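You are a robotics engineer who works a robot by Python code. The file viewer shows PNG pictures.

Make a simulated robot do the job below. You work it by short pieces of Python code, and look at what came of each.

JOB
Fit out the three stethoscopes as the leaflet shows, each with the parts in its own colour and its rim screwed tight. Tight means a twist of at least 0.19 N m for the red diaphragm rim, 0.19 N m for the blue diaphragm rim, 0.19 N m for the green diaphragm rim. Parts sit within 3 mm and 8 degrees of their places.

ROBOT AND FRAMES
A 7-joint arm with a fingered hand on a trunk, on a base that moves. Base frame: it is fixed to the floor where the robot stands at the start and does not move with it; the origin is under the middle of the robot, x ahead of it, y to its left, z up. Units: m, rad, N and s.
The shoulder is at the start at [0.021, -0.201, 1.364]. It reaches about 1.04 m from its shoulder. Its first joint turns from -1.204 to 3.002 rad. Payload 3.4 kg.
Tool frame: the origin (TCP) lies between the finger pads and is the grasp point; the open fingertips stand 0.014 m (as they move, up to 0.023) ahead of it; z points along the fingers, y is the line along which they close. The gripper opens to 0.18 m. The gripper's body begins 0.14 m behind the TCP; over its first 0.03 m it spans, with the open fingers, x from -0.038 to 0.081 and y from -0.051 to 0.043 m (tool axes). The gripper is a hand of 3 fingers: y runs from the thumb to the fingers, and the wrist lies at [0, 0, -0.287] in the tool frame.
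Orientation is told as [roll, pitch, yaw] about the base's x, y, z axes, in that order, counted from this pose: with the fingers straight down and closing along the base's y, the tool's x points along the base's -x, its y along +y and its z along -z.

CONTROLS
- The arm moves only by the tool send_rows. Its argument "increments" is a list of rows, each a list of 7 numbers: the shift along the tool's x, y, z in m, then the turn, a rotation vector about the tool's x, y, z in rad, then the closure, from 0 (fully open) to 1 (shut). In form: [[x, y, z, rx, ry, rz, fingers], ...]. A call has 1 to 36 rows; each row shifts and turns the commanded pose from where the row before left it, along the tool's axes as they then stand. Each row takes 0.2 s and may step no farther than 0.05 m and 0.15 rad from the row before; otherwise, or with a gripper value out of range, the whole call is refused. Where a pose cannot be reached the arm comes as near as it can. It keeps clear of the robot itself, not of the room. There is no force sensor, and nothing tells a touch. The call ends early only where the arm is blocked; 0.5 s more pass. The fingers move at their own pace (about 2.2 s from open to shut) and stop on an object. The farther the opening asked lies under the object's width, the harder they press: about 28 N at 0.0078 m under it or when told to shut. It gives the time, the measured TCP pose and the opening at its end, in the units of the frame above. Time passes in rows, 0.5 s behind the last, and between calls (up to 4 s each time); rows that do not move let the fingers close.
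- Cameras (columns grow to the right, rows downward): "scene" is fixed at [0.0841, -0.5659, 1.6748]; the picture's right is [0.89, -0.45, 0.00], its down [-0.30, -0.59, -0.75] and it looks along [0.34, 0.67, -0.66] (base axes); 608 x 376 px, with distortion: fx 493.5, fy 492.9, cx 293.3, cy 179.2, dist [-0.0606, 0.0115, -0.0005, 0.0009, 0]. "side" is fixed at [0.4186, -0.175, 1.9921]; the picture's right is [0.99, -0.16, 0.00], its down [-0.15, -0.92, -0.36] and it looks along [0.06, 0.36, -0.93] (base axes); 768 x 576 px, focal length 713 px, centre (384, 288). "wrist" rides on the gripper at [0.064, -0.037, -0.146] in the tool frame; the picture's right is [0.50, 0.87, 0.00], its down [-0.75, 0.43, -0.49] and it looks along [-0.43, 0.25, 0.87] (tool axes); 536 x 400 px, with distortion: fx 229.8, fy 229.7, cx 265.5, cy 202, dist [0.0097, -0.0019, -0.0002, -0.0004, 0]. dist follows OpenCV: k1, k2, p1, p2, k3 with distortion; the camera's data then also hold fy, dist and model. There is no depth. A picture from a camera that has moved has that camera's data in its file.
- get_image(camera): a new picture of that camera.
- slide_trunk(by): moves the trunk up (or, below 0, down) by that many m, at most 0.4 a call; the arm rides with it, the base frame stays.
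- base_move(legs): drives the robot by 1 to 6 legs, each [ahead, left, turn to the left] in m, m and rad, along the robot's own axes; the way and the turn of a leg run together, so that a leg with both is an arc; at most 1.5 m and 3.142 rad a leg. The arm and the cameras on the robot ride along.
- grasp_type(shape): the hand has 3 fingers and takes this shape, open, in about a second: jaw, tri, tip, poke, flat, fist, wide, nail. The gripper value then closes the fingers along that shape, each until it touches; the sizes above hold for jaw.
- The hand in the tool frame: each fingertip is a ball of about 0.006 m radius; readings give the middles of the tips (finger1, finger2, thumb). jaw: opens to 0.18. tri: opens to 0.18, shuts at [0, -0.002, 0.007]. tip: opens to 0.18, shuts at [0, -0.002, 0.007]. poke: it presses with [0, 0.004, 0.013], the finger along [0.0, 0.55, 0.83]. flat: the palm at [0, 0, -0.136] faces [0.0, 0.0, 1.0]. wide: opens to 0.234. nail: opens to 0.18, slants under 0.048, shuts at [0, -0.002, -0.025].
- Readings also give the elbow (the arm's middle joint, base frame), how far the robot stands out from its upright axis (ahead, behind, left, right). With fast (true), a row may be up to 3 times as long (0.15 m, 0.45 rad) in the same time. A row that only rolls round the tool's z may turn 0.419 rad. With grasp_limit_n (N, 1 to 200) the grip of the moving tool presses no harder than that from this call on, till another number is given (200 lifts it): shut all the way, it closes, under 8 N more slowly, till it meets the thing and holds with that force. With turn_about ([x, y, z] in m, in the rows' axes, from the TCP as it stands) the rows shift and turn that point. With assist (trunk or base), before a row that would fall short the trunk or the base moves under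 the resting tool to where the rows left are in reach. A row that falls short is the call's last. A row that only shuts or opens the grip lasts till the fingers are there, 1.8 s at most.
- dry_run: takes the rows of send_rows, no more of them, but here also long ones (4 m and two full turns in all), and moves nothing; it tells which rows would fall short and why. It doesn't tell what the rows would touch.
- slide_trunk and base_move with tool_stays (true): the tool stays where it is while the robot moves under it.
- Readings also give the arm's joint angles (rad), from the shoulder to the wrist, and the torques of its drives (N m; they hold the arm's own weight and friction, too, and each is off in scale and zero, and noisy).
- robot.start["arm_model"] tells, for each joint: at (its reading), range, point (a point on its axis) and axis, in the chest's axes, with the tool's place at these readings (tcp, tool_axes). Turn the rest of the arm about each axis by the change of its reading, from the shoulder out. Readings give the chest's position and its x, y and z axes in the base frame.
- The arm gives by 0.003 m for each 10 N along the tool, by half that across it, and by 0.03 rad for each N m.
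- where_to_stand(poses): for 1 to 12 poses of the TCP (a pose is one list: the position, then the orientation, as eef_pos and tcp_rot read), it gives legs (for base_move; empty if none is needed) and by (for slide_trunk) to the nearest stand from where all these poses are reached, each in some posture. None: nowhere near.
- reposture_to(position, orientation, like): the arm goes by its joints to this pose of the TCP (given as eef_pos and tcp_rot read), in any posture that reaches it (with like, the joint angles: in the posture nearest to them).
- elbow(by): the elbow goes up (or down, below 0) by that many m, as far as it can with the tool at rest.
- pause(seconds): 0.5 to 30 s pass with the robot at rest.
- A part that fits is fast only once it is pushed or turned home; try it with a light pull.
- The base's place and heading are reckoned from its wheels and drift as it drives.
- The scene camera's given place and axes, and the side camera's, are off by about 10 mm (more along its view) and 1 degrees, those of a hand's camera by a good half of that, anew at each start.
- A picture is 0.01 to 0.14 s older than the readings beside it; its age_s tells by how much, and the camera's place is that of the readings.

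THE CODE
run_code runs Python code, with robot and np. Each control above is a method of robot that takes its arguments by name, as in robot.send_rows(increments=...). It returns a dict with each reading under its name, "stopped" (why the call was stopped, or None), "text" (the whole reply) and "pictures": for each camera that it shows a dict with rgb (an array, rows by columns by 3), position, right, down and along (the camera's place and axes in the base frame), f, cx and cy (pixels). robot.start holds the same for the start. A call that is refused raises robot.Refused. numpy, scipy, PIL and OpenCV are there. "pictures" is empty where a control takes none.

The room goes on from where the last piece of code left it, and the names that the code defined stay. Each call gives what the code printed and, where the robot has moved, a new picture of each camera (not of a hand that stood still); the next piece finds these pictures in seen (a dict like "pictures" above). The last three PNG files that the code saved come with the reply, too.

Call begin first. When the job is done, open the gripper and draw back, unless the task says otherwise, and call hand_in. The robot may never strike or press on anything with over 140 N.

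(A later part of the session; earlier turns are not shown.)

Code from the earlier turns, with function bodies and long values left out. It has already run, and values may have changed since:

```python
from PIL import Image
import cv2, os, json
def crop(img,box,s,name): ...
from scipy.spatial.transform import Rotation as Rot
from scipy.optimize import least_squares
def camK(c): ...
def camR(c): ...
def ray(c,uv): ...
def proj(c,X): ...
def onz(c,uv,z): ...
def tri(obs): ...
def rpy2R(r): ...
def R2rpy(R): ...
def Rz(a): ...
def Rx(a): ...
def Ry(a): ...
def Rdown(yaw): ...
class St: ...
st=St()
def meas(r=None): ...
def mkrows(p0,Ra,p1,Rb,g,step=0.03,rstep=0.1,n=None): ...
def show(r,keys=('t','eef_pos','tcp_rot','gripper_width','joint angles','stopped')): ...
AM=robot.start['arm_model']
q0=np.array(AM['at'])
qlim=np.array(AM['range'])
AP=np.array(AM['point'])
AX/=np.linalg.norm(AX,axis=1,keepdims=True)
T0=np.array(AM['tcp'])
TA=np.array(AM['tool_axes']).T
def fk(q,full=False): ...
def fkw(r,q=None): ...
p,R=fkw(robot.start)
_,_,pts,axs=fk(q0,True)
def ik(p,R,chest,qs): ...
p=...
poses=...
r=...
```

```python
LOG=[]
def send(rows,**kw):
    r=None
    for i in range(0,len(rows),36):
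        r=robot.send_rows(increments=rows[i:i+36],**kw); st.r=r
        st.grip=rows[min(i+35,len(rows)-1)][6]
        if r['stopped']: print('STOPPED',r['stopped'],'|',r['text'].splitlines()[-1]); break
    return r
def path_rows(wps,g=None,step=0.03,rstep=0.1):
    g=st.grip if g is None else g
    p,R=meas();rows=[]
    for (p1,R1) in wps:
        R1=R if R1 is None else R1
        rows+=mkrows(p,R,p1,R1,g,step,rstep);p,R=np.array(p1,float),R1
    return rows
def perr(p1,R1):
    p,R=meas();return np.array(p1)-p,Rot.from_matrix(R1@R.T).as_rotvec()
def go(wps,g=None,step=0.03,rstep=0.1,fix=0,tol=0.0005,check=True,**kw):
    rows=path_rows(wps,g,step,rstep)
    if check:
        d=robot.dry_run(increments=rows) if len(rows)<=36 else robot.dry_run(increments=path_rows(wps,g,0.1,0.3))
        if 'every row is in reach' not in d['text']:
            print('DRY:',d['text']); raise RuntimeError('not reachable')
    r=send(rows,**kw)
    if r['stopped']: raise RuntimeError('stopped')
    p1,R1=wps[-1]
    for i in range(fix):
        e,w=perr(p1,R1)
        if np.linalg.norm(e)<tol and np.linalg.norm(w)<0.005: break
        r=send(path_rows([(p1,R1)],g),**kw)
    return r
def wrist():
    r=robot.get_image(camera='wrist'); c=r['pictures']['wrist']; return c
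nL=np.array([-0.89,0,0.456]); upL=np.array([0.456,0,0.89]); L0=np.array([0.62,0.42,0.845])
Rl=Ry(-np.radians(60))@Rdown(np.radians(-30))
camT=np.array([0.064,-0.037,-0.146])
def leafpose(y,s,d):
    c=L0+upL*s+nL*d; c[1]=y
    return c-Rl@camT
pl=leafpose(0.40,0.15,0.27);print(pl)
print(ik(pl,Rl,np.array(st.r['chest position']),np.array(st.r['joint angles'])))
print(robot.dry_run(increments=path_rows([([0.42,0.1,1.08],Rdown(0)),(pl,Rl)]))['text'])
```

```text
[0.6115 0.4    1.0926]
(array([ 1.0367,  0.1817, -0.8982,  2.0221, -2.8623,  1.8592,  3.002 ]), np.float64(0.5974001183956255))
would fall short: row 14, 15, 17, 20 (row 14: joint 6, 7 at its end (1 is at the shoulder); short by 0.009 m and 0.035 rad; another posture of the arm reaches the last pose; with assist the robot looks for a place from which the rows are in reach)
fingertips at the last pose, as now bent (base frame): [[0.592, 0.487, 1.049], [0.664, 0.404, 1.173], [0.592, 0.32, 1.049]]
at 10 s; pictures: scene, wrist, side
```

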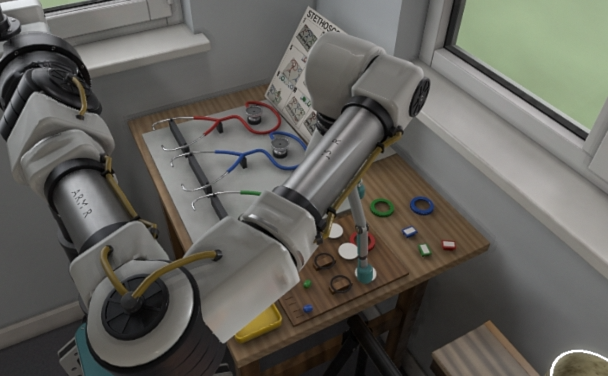

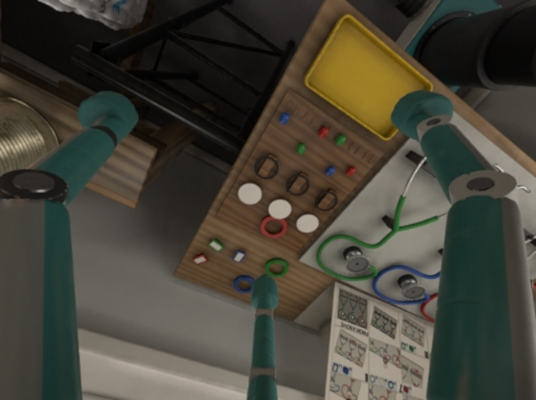

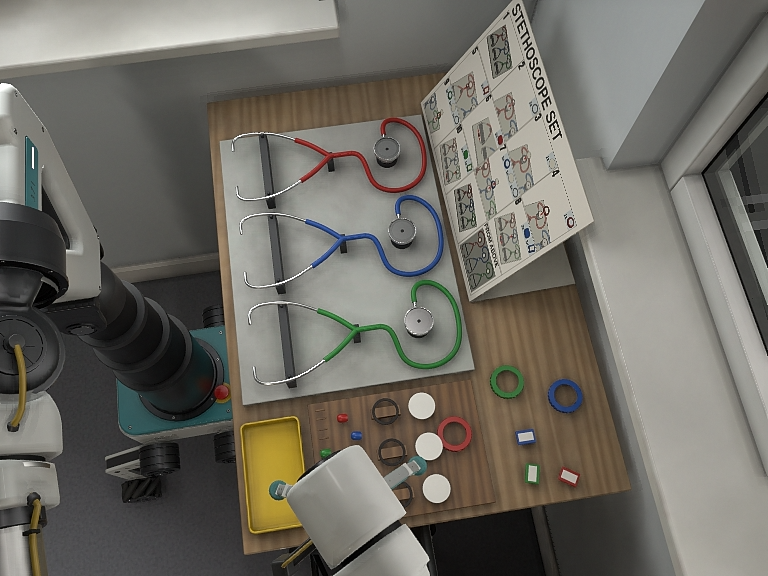

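```python
Rl=Ry(-np.radians(60))@Rdown(np.radians(150))
pl=leafpose(0.42,0.22,0.25);print(pl)
print(ik(pl,Rl,np.array(st.r['chest position']),np.array([1,0.4,-1,1.6,-2,1.7,0])))
wps=[([0.45,0.05,1.08],Rdown(1.3)),([0.48,0.25,1.08],Ry(-0.3)@Rdown(2.6)),(pl,Rl)]
print(robot.dry_run(increments=path_rows(wps,None,0.05,0.15))['text'])
```

```text
[0.5873 0.42   1.0178]
(array([ 1.3084,  0.1224, -1.5137,  1.9541, -2.8623,  1.8338,  0.5452]), np.float64(7.88170530636774e-06))
every row is in reach
fingertips at the last pose, as now bent (base frame): [[0.616, 0.341, 1.056], [0.544, 0.423, 0.932], [0.615, 0.507, 1.056]]
at 10 s; pictures: scene, wrist, side
```

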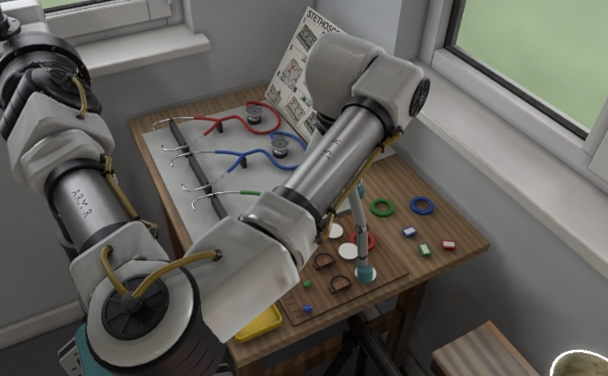

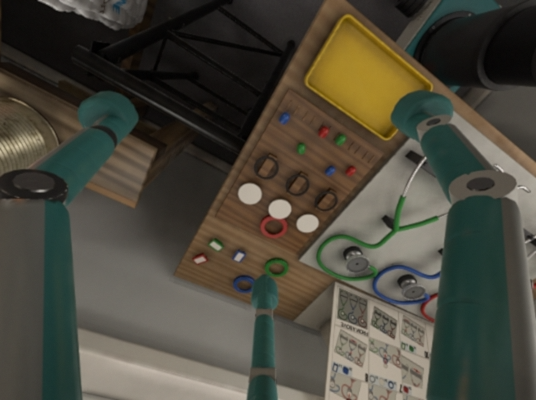

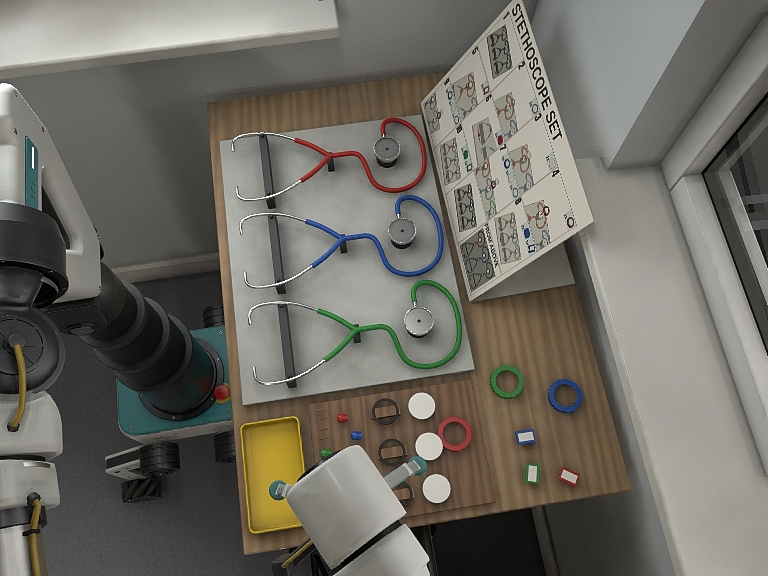

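```python
pl=leafpose(0.42,0.245,0.25)
wps=[([0.45,0.05,1.08],Rdown(1.3)),([0.48,0.25,1.08],Ry(-0.3)@Rdown(2.6)),(pl,Rl)]
r=go(wps,step=0.03,rstep=0.12);show(r);print(perr(pl,Rl))
c=wrist();LOG.append(c)
crop(c['rgb'],(0,0,536,400),2.5,'a.png')
```

```text
{'t': 17.2, 'eef_pos': [0.5973, 0.4236, 1.0393], 'tcp_rot': [-0.713, 0.85, 2.285], 'gripper_width': 0.1797, 'joint angles': [1.738, 0.037, -1.78, 1.897, -2.496, 1.681, 0.864], 'stopped': None}
(array([ 0.0014, -0.0036,  0.0007]), array([0.0018, 0.0009, 0.0001]))
at 17 s; pictures: scene, wrist, side, a.png
```

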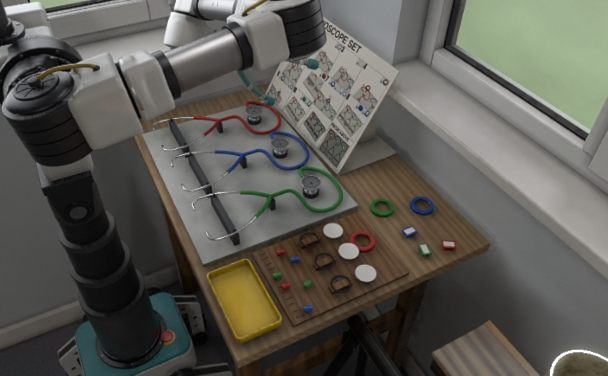

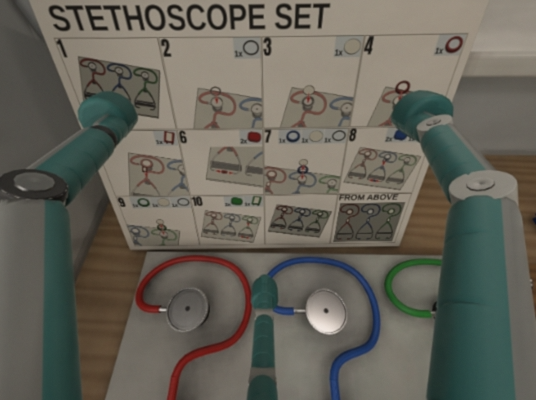

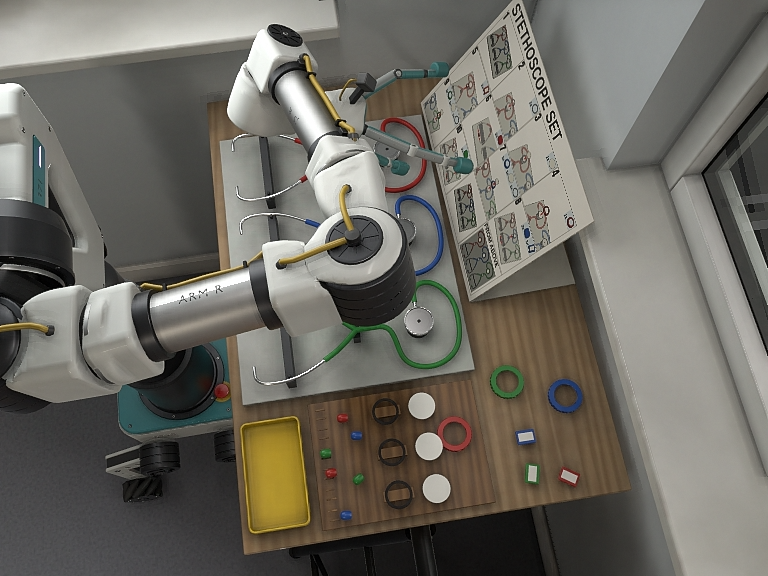

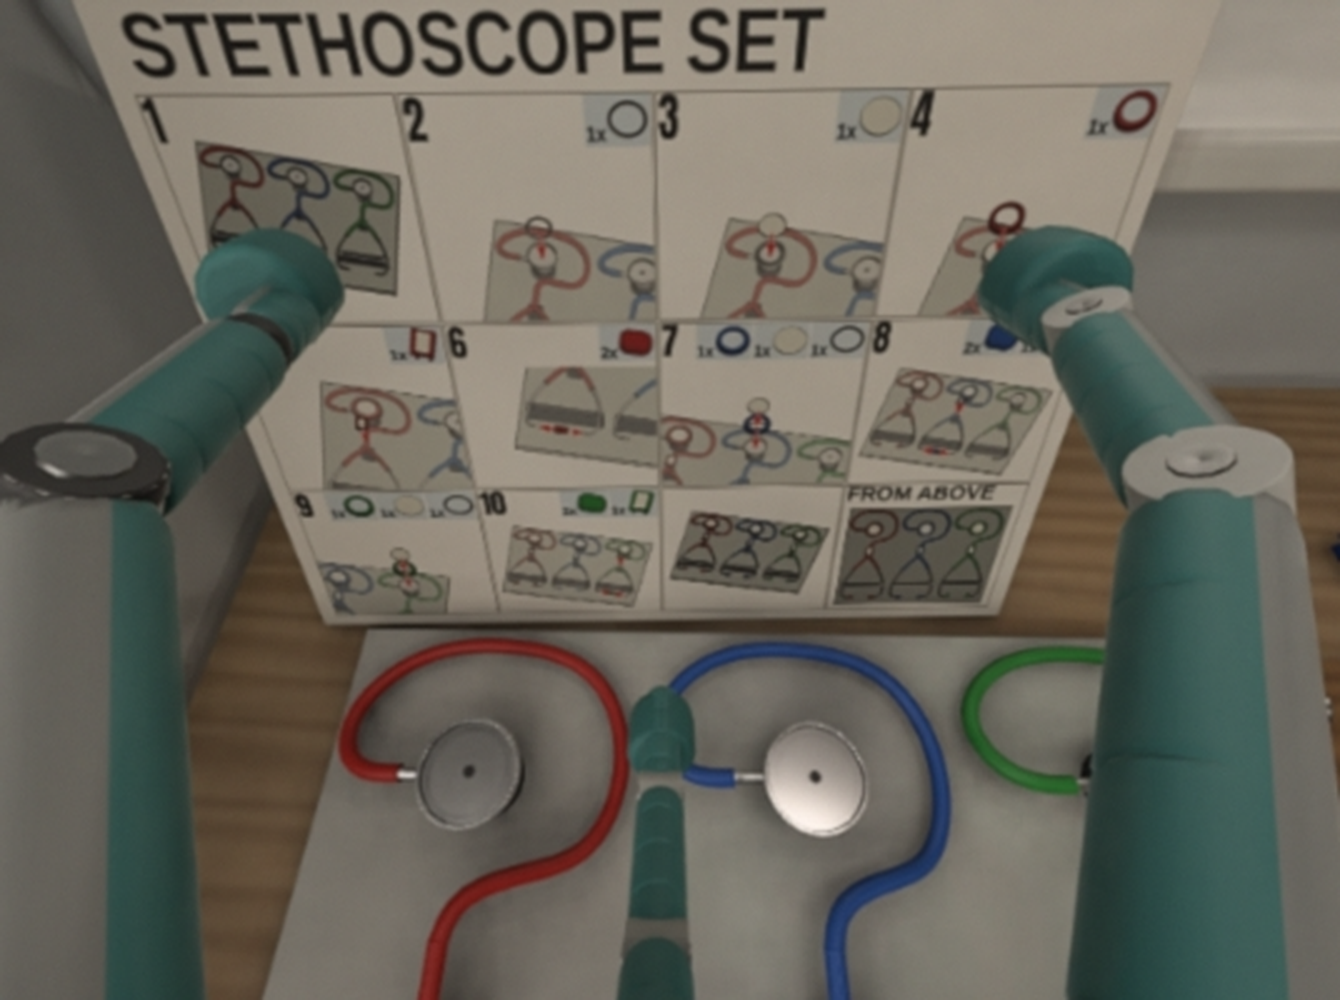

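```python
send([[0,0,0,0,0,0,0.85]])
views=[]
for y in (0.55,0.44,0.29):
    pl=leafpose(y,0.175,0.21)
    r=go([(pl,Rl)],step=0.02);show(r)
    c=wrist();LOG.append(c);views.append(c)
for i,c in enumerate(views):
    crop(c['rgb'],(110,0,430,240),4,'abc'[i]+'.png')
```

```text
{'t': 22.9, 'eef_pos': [0.6023, 0.55, 0.9613], 'tcp_rot': [-0.711, 0.849, 2.288], 'gripper_width': 0.0265, 'joint angles': [1.583, -0.305, -1.881, 1.452, -2.562, 1.576, 0.88], 'stopped': None}
{'t': 25.2, 'eef_pos': [0.6015, 0.4397, 0.9562], 'tcp_rot': [-0.713, 0.852, 2.286], 'gripper_width': 0.0265, 'joint angles': [1.655, -0.07, -1.953, 1.78, -2.578, 1.6, 0.995], 'stopped': None}
{'t': 27.6, 'eef_pos': [0.6024, 0.2905, 0.96], 'tcp_rot': [-0.715, 0.846, 2.287], 'gripper_width': 0.0265, 'joint angles': [1.765, 0.264, -2.084, 2.119, -2.663, 1.543, 1.07], 'stopped': None}
at 28 s; pictures: scene, wrist, side, a.png, b.png, c.png
```

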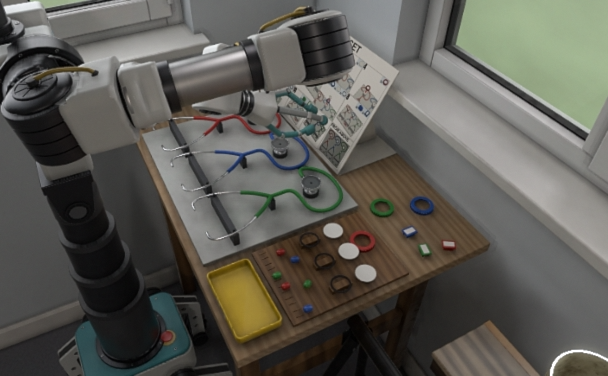

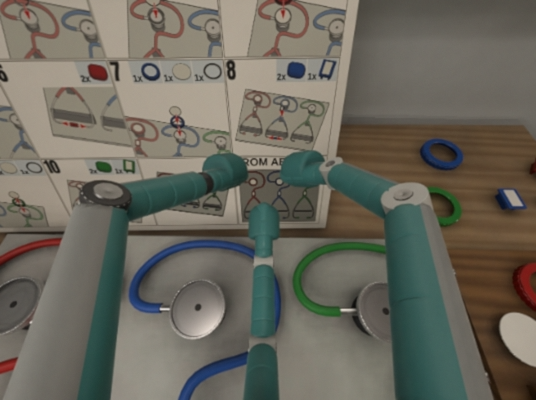

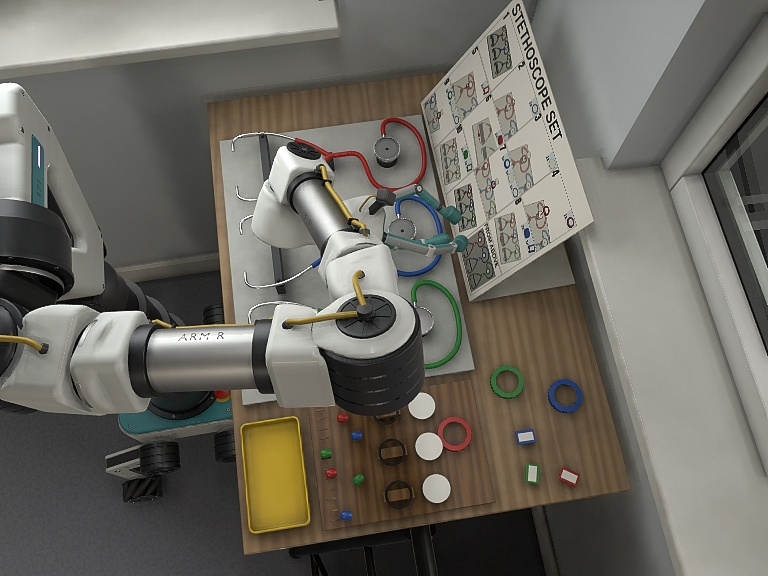

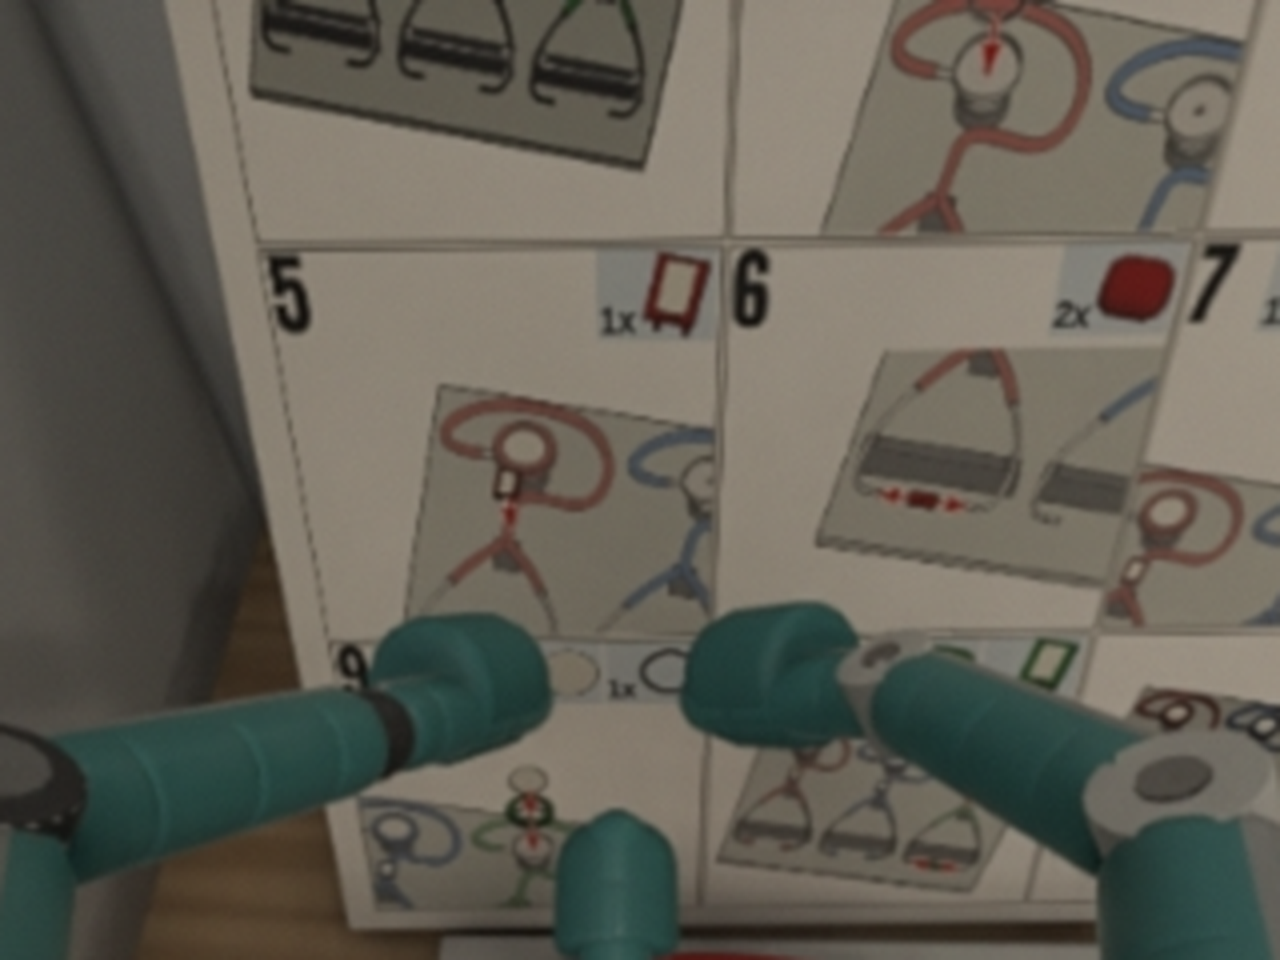

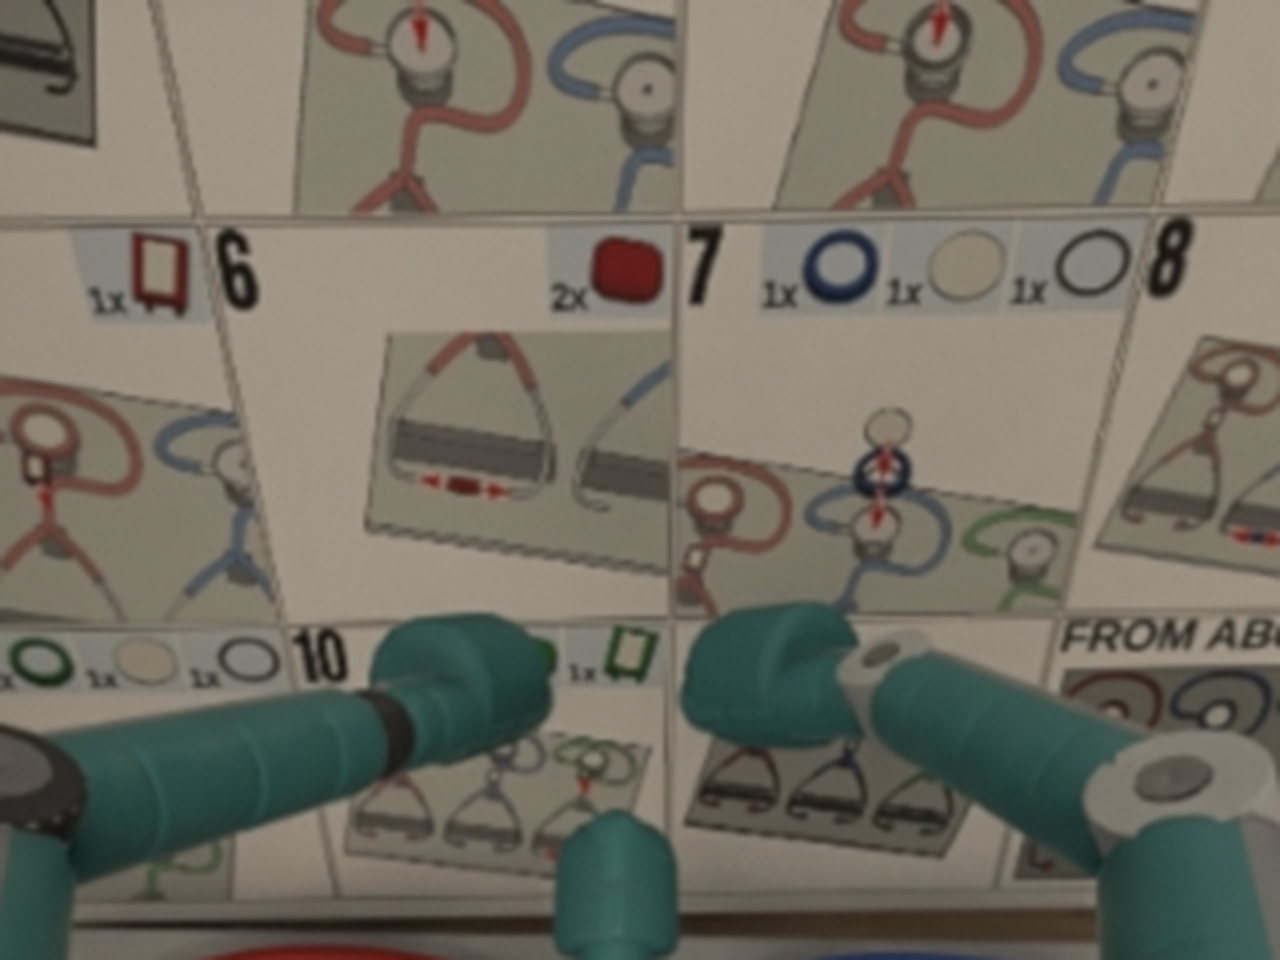

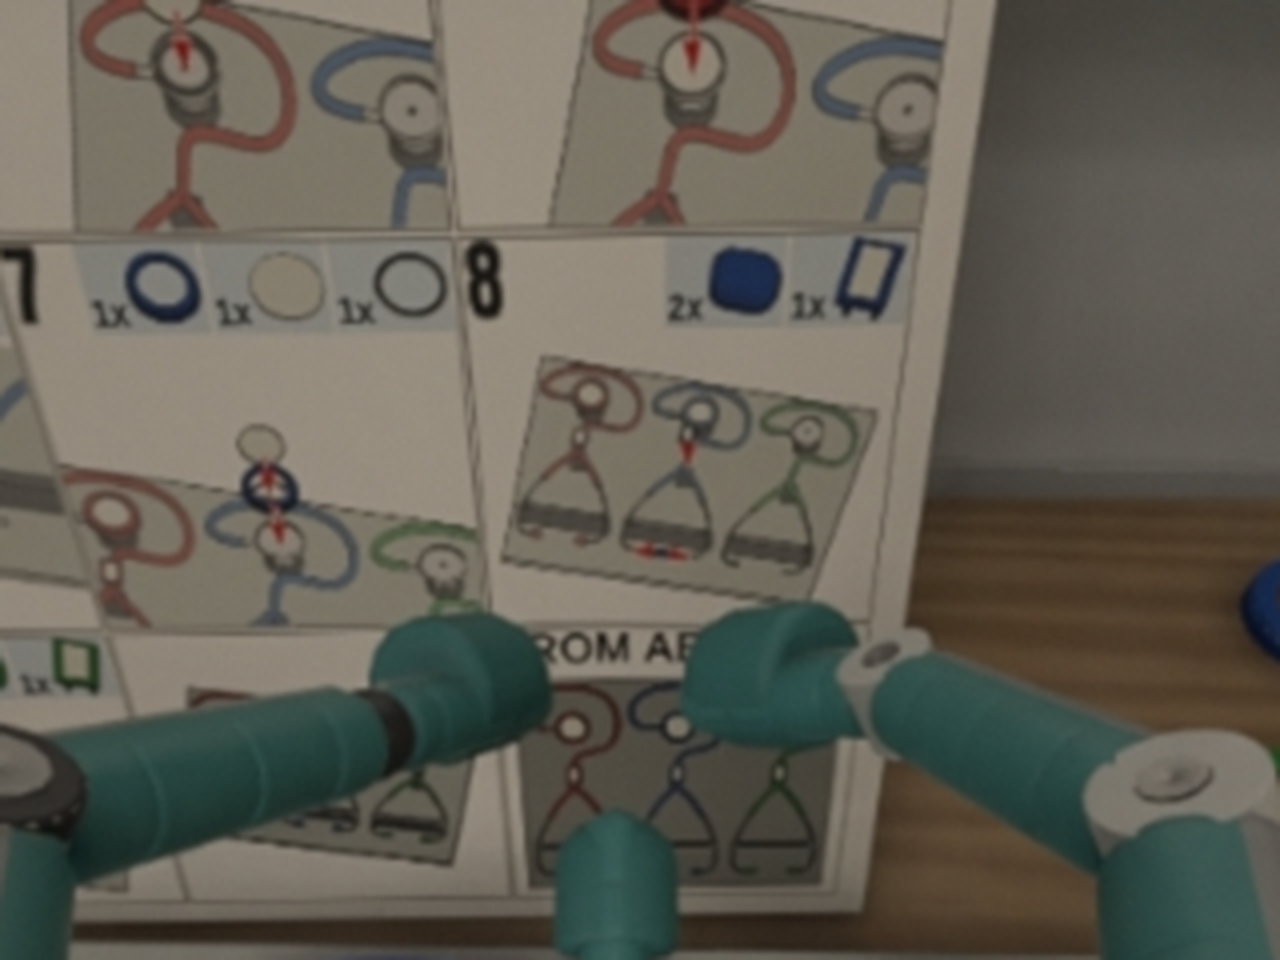

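```python
send([[0,0,0,0,0,0,0.95]])
Rl=Ry(-np.radians(58))@Rdown(np.radians(60))
p,_=meas()
views2=[]
pl=leafpose(0.265,0.10,0.2);print(pl)
r=go([(p+[-0.02,0.02,0.01],Rl),(pl,Rl)],step=0.02);show(r)
c=wrist();LOG.append(c);views2.append(c)
im=Image.fromarray(c['rgb']).rotate(-90,expand=True);im.resize((1000,1340),Image.LANCZOS).save('a.png')
```

```text
[0.6114 0.3389 0.9478]
{'t': 32.9, 'eef_pos': [0.6111, 0.339, 0.9468], 'tcp_rot': [-0.945, -0.434, 1.27], 'gripper_width': 0.0094, 'joint angles': [1.503, 0.279, -1.813, 1.998, -2.749, 1.623, 2.363], 'stopped': None}
at 33 s; pictures: scene, wrist, side, a.png
```

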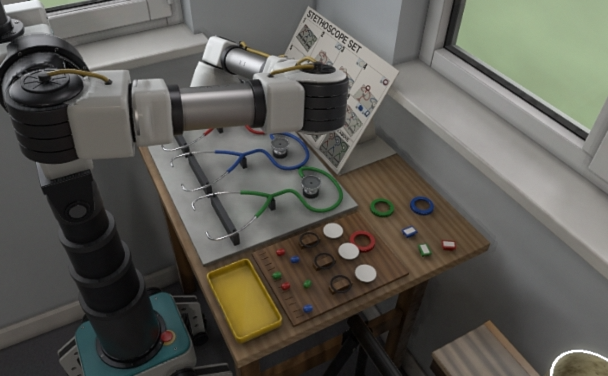

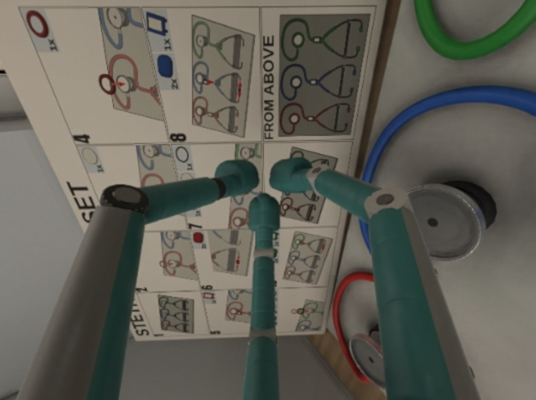

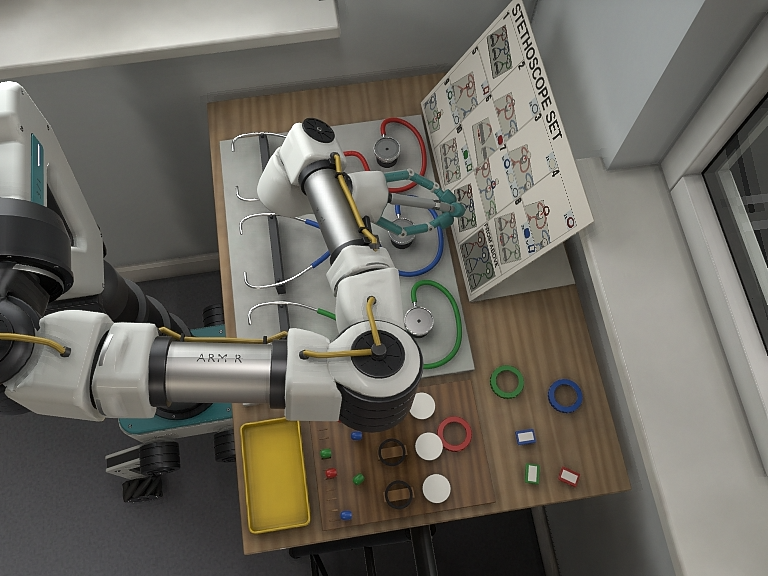

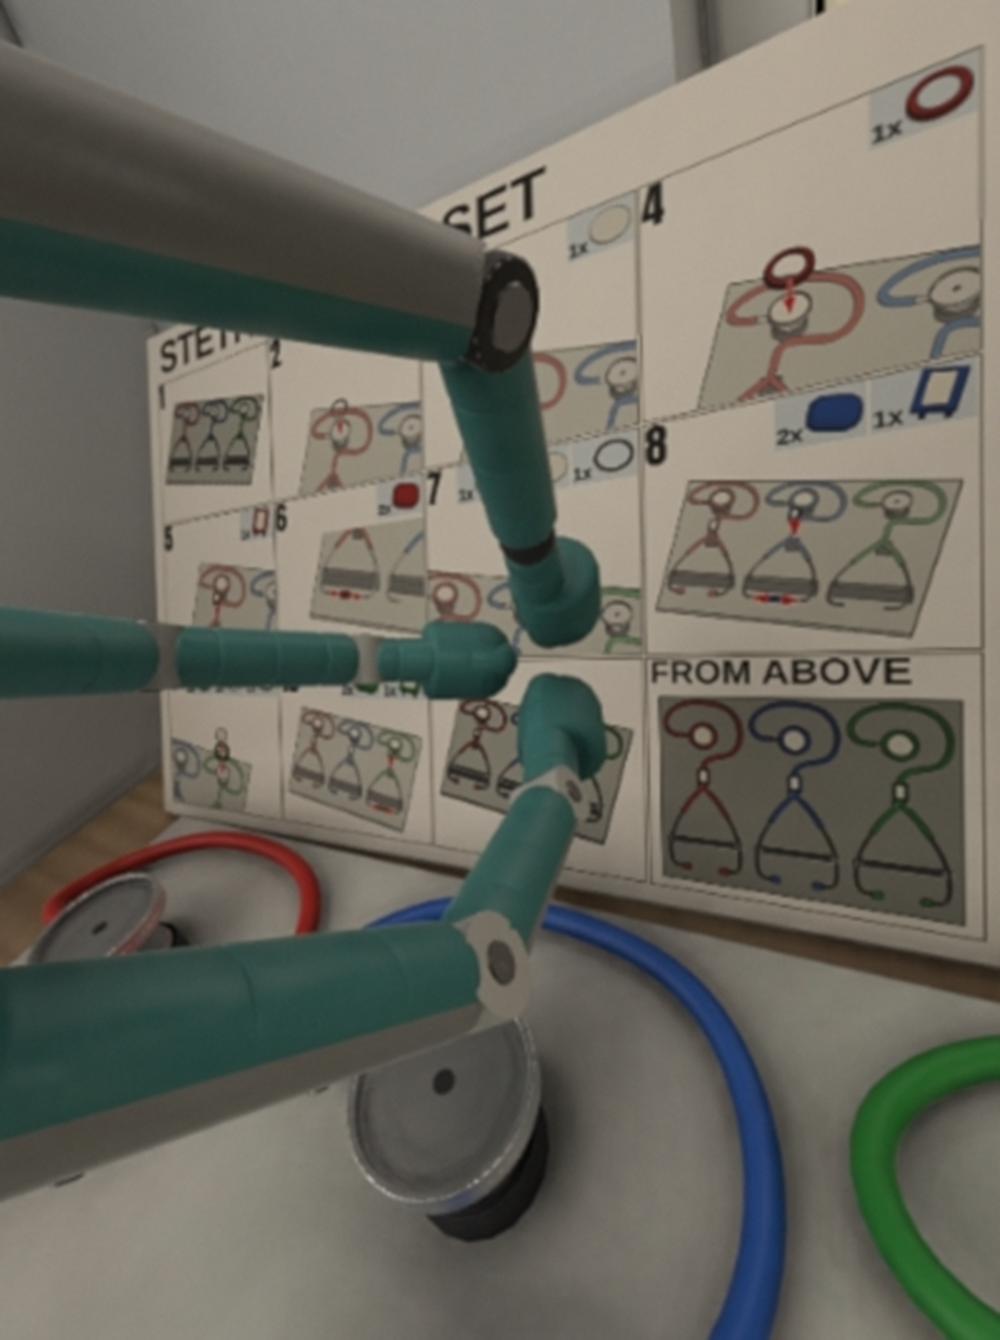

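```python
for dy,ds in [(0.004,0.001),(0.008,0.003),(0.003,0.006),(-0.003,0.004),(0.006,0.008)]:
    r=go([(leafpose(0.265+dy,0.10+ds,0.2),Rl)],check=False)
    c=wrist();views2.append(c)
def undist(c):
    K,Dd=camK(c);return cv2.undistort(c['rgb'],K,Dd)
# rectify: plate corners in first view
c=views2[0]
def rect(c,s=1):
    K,Dd=camK(c)
    ys=np.linspace(0.335,0.215,1200);ss=np.linspace(0.10,0.0,1000)
    Y,Sg=np.meshgrid(ys,ss);X=L0+Sg[...,None]*upL+nL*0.0;X[...,1]=Y
    uv=proj(c,X.reshape(-1,3)).reshape(1000,1200,2).astype(np.float32)
    return cv2.remap(c['rgb'],uv[...,0],uv[...,1],cv2.INTER_CUBIC)
ims=[rect(c) for c in views2]
ref=cv2.cvtColor(ims[0],cv2.COLOR_RGB2GRAY).astype(np.float32)
acc=ims[0].astype(float)
for im in ims[1:]:
    H=np.eye(3,dtype=np.float32)
    cc,H=cv2.findTransformECC(ref,cv2.cvtColor(im,cv2.COLOR_RGB2GRAY).astype(np.float32),H,cv2.MOTION_HOMOGRAPHY,(3,100,1e-6),None,15)
    acc+=cv2.warpPerspective(im,H,(1200,1000),flags=cv2.INTER_CUBIC|cv2.WARP_INVERSE_MAP);print(cc)
acc/=len(ims);above=acc
sh=acc+1.2*(acc-cv2.GaussianBlur(acc,(0,0),8))
Image.fromarray(np.clip(sh*1.5,0,255).astype(np.uint8)).save('a.png')
```

```text
0.9431423276375509
0.8605026367611684
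0.9215171090797096
0.9613746440528482
0.8876338635582516
at 37 s; pictures: scene, wrist, side, a.png
```

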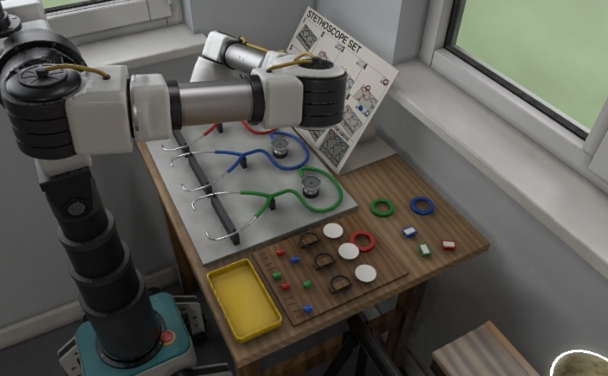

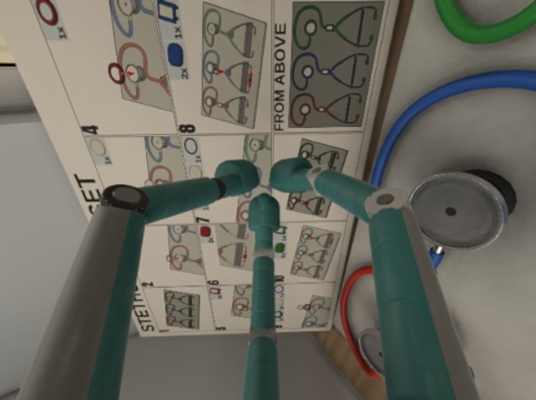

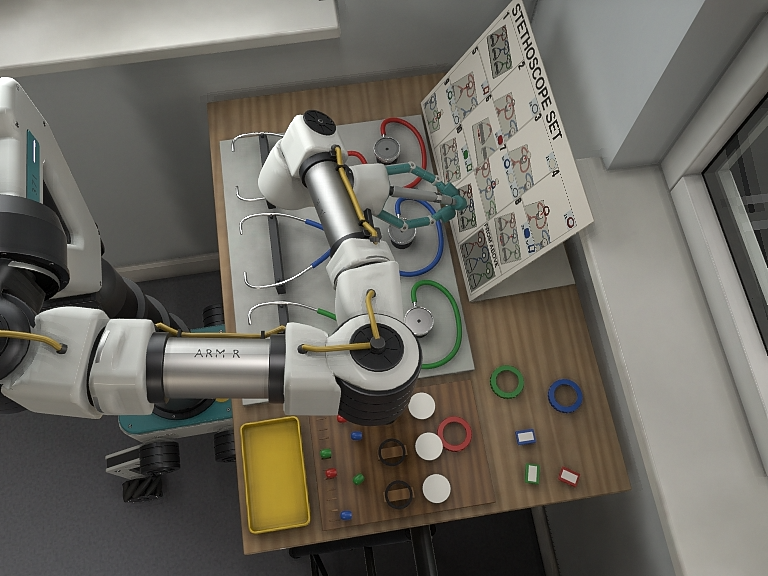

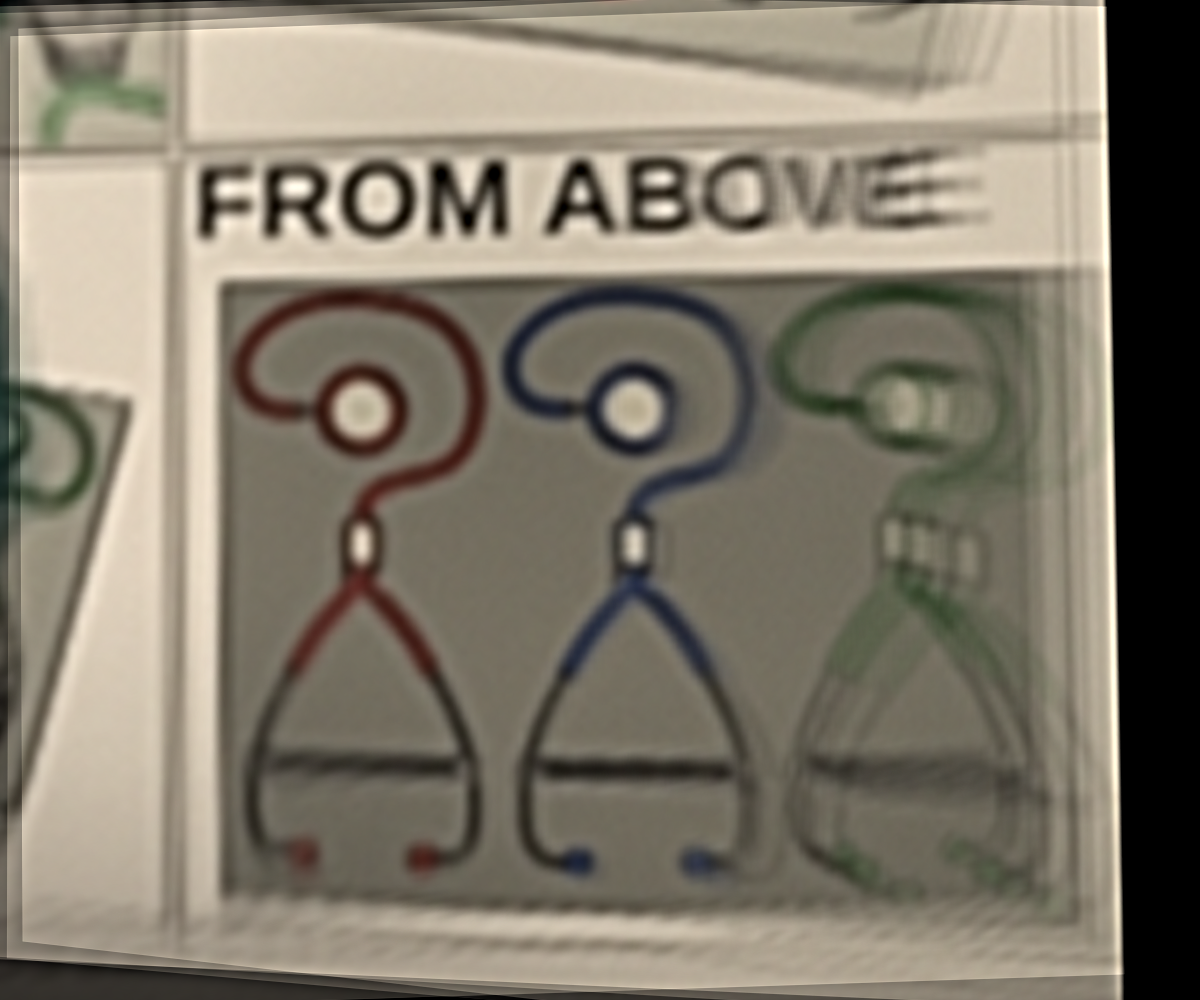

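```python
def rect2(c):
    K,Dd=camK(c)
    ys=np.linspace(0.335,0.215,1200);ss=np.linspace(0.10,0.0,1000)
    Y,Sg=np.meshgrid(ys,ss);X=L0+Sg[...,None]*upL+nL*0.0;X[...,1]=Y
    uv=proj(c,X.reshape(-1,3)).reshape(1000,1200,2).astype(np.float32)
    return cv2.remap(c['rgb'],uv[...,0],uv[...,1],cv2.INTER_CUBIC,borderMode=cv2.BORDER_REPLICATE)
ims=[rect2(c) for c in views2]
x0,y0,x1,y1=190,140,1070,930
ref=cv2.cvtColor(ims[0],cv2.COLOR_RGB2GRAY).astype(np.float32)[y0:y1,x0:x1]
acc=ims[0][y0:y1,x0:x1].astype(float);n=1
for im in ims[1:]:
    H=np.array([[1,0,x0],[0,1,y0],[0,0,1]],np.float32)
    g=cv2.cvtColor(im,cv2.COLOR_RGB2GRAY).astype(np.float32)
    for bl in (41,11):
        cc,H=cv2.findTransformECC(ref,g,H,cv2.MOTION_HOMOGRAPHY,(3,100,1e-6),None,bl)
    print(cc,H[:2,2])
    if cc>0.97: acc+=cv2.warpPerspective(im,H,(x1-x0,y1-y0),flags=cv2.INTER_CUBIC|cv2.WARP_INVERSE_MAP);n+=1
acc/=n;above=acc
sh=acc+1.2*(acc-cv2.GaussianBlur(acc,(0,0),8))
im=Image.fromarray(np.clip(sh*1.5,0,255).astype(np.uint8));im.resize((int(im.width*1.5),int(im.height*1.5)),Image.LANCZOS).save('a.png')
```

```text
0.9931969968072669 [200.29   149.9506]
0.9101281842922533 [179.035  136.5594]
0.990210482984674 [206.2194 143.0026]
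0.9932700199654431 [192.1596 143.682 ]
0.9880467557643111 [191.2282 125.1049]
at 37 s; pictures: a.png
```

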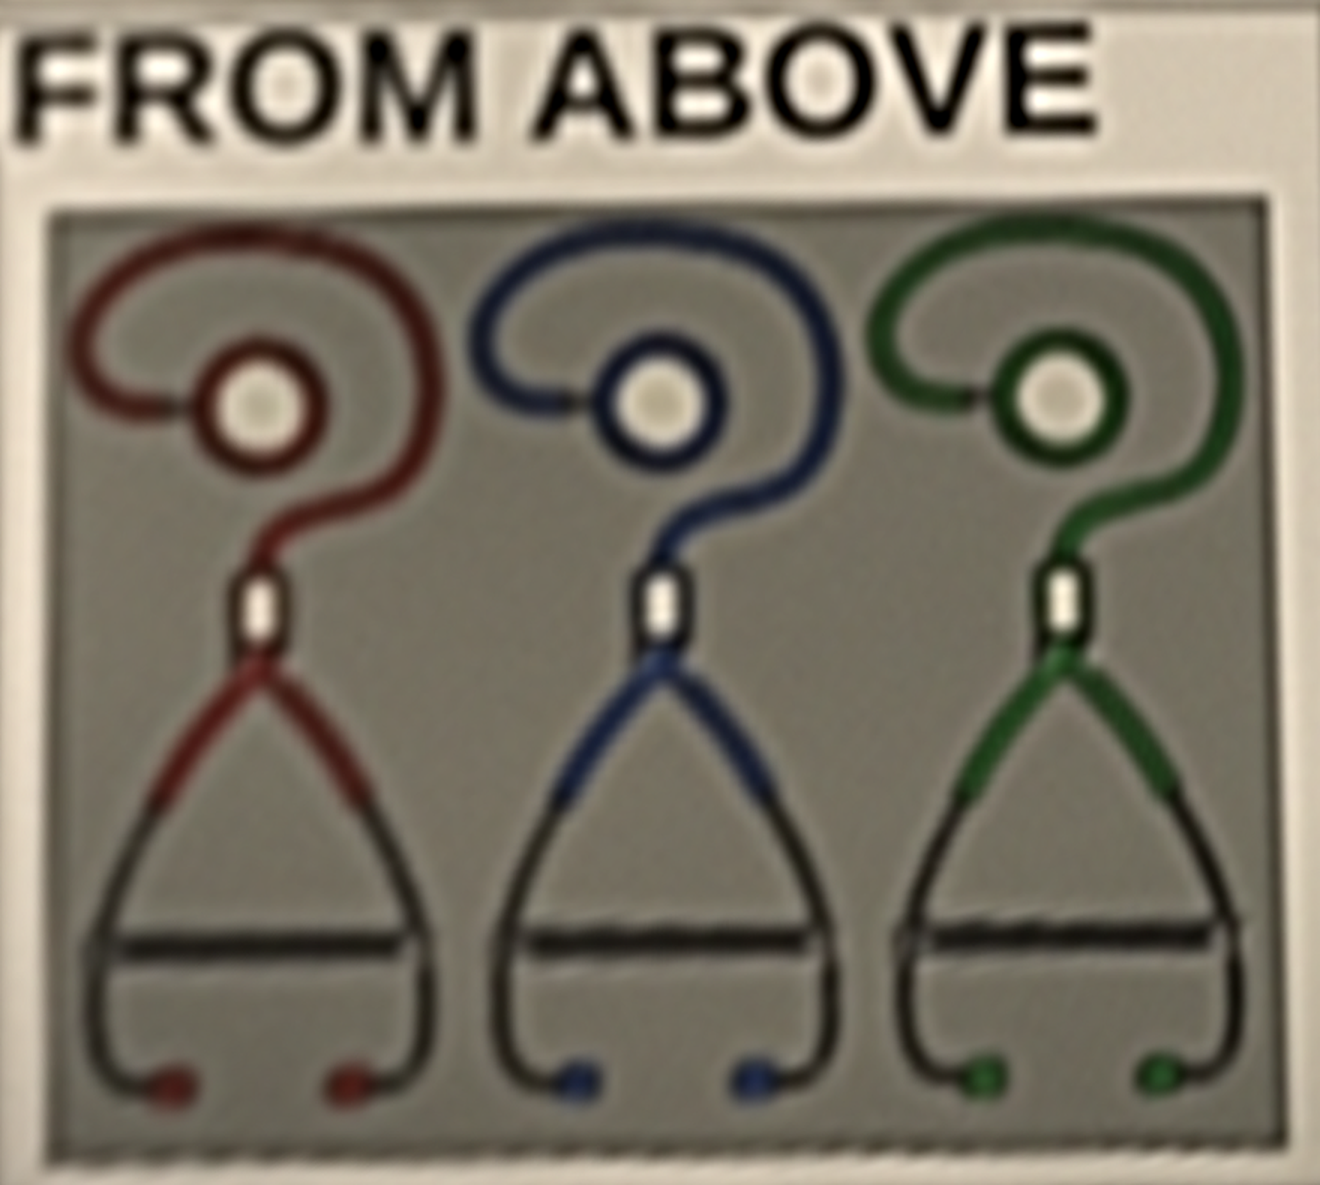

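```python
p,R=meas()
r=go([(p+[-0.06,0,0.07],R),([0.48,0.2,1.03],Rdown(np.radians(100)))],step=0.025);show(r)
r=go([([0.46,0.0,0.95],Rdown(np.radians(150)))],g=0,step=0.025,fix=1);show(r)
robot.pause(seconds=1)
c=wrist();SV=[c]
crop(c['rgb'],(0,0,536,400),2.5,'a.png')
```

```text
{'t': 40.7, 'eef_pos': [0.4818, 0.2007, 1.0282], 'tcp_rot': [0.002, -0.012, 1.749], 'gripper_width': 0.0094, 'joint angles': [1.756, 0.702, -1.71, 1.862, -1.454, 1.499, 0.976], 'stopped': None}
{'t': 43.7, 'eef_pos': [0.46, -0.0001, 0.9514], 'tcp_rot': [0.005, 0.005, 2.618], 'gripper_width': 0.1795, 'joint angles': [1.627, 1.197, -1.747, 1.95, -1.62, 1.442, -0.288], 'stopped': None}
at 45 s; pictures: scene, wrist, side, a.png
```

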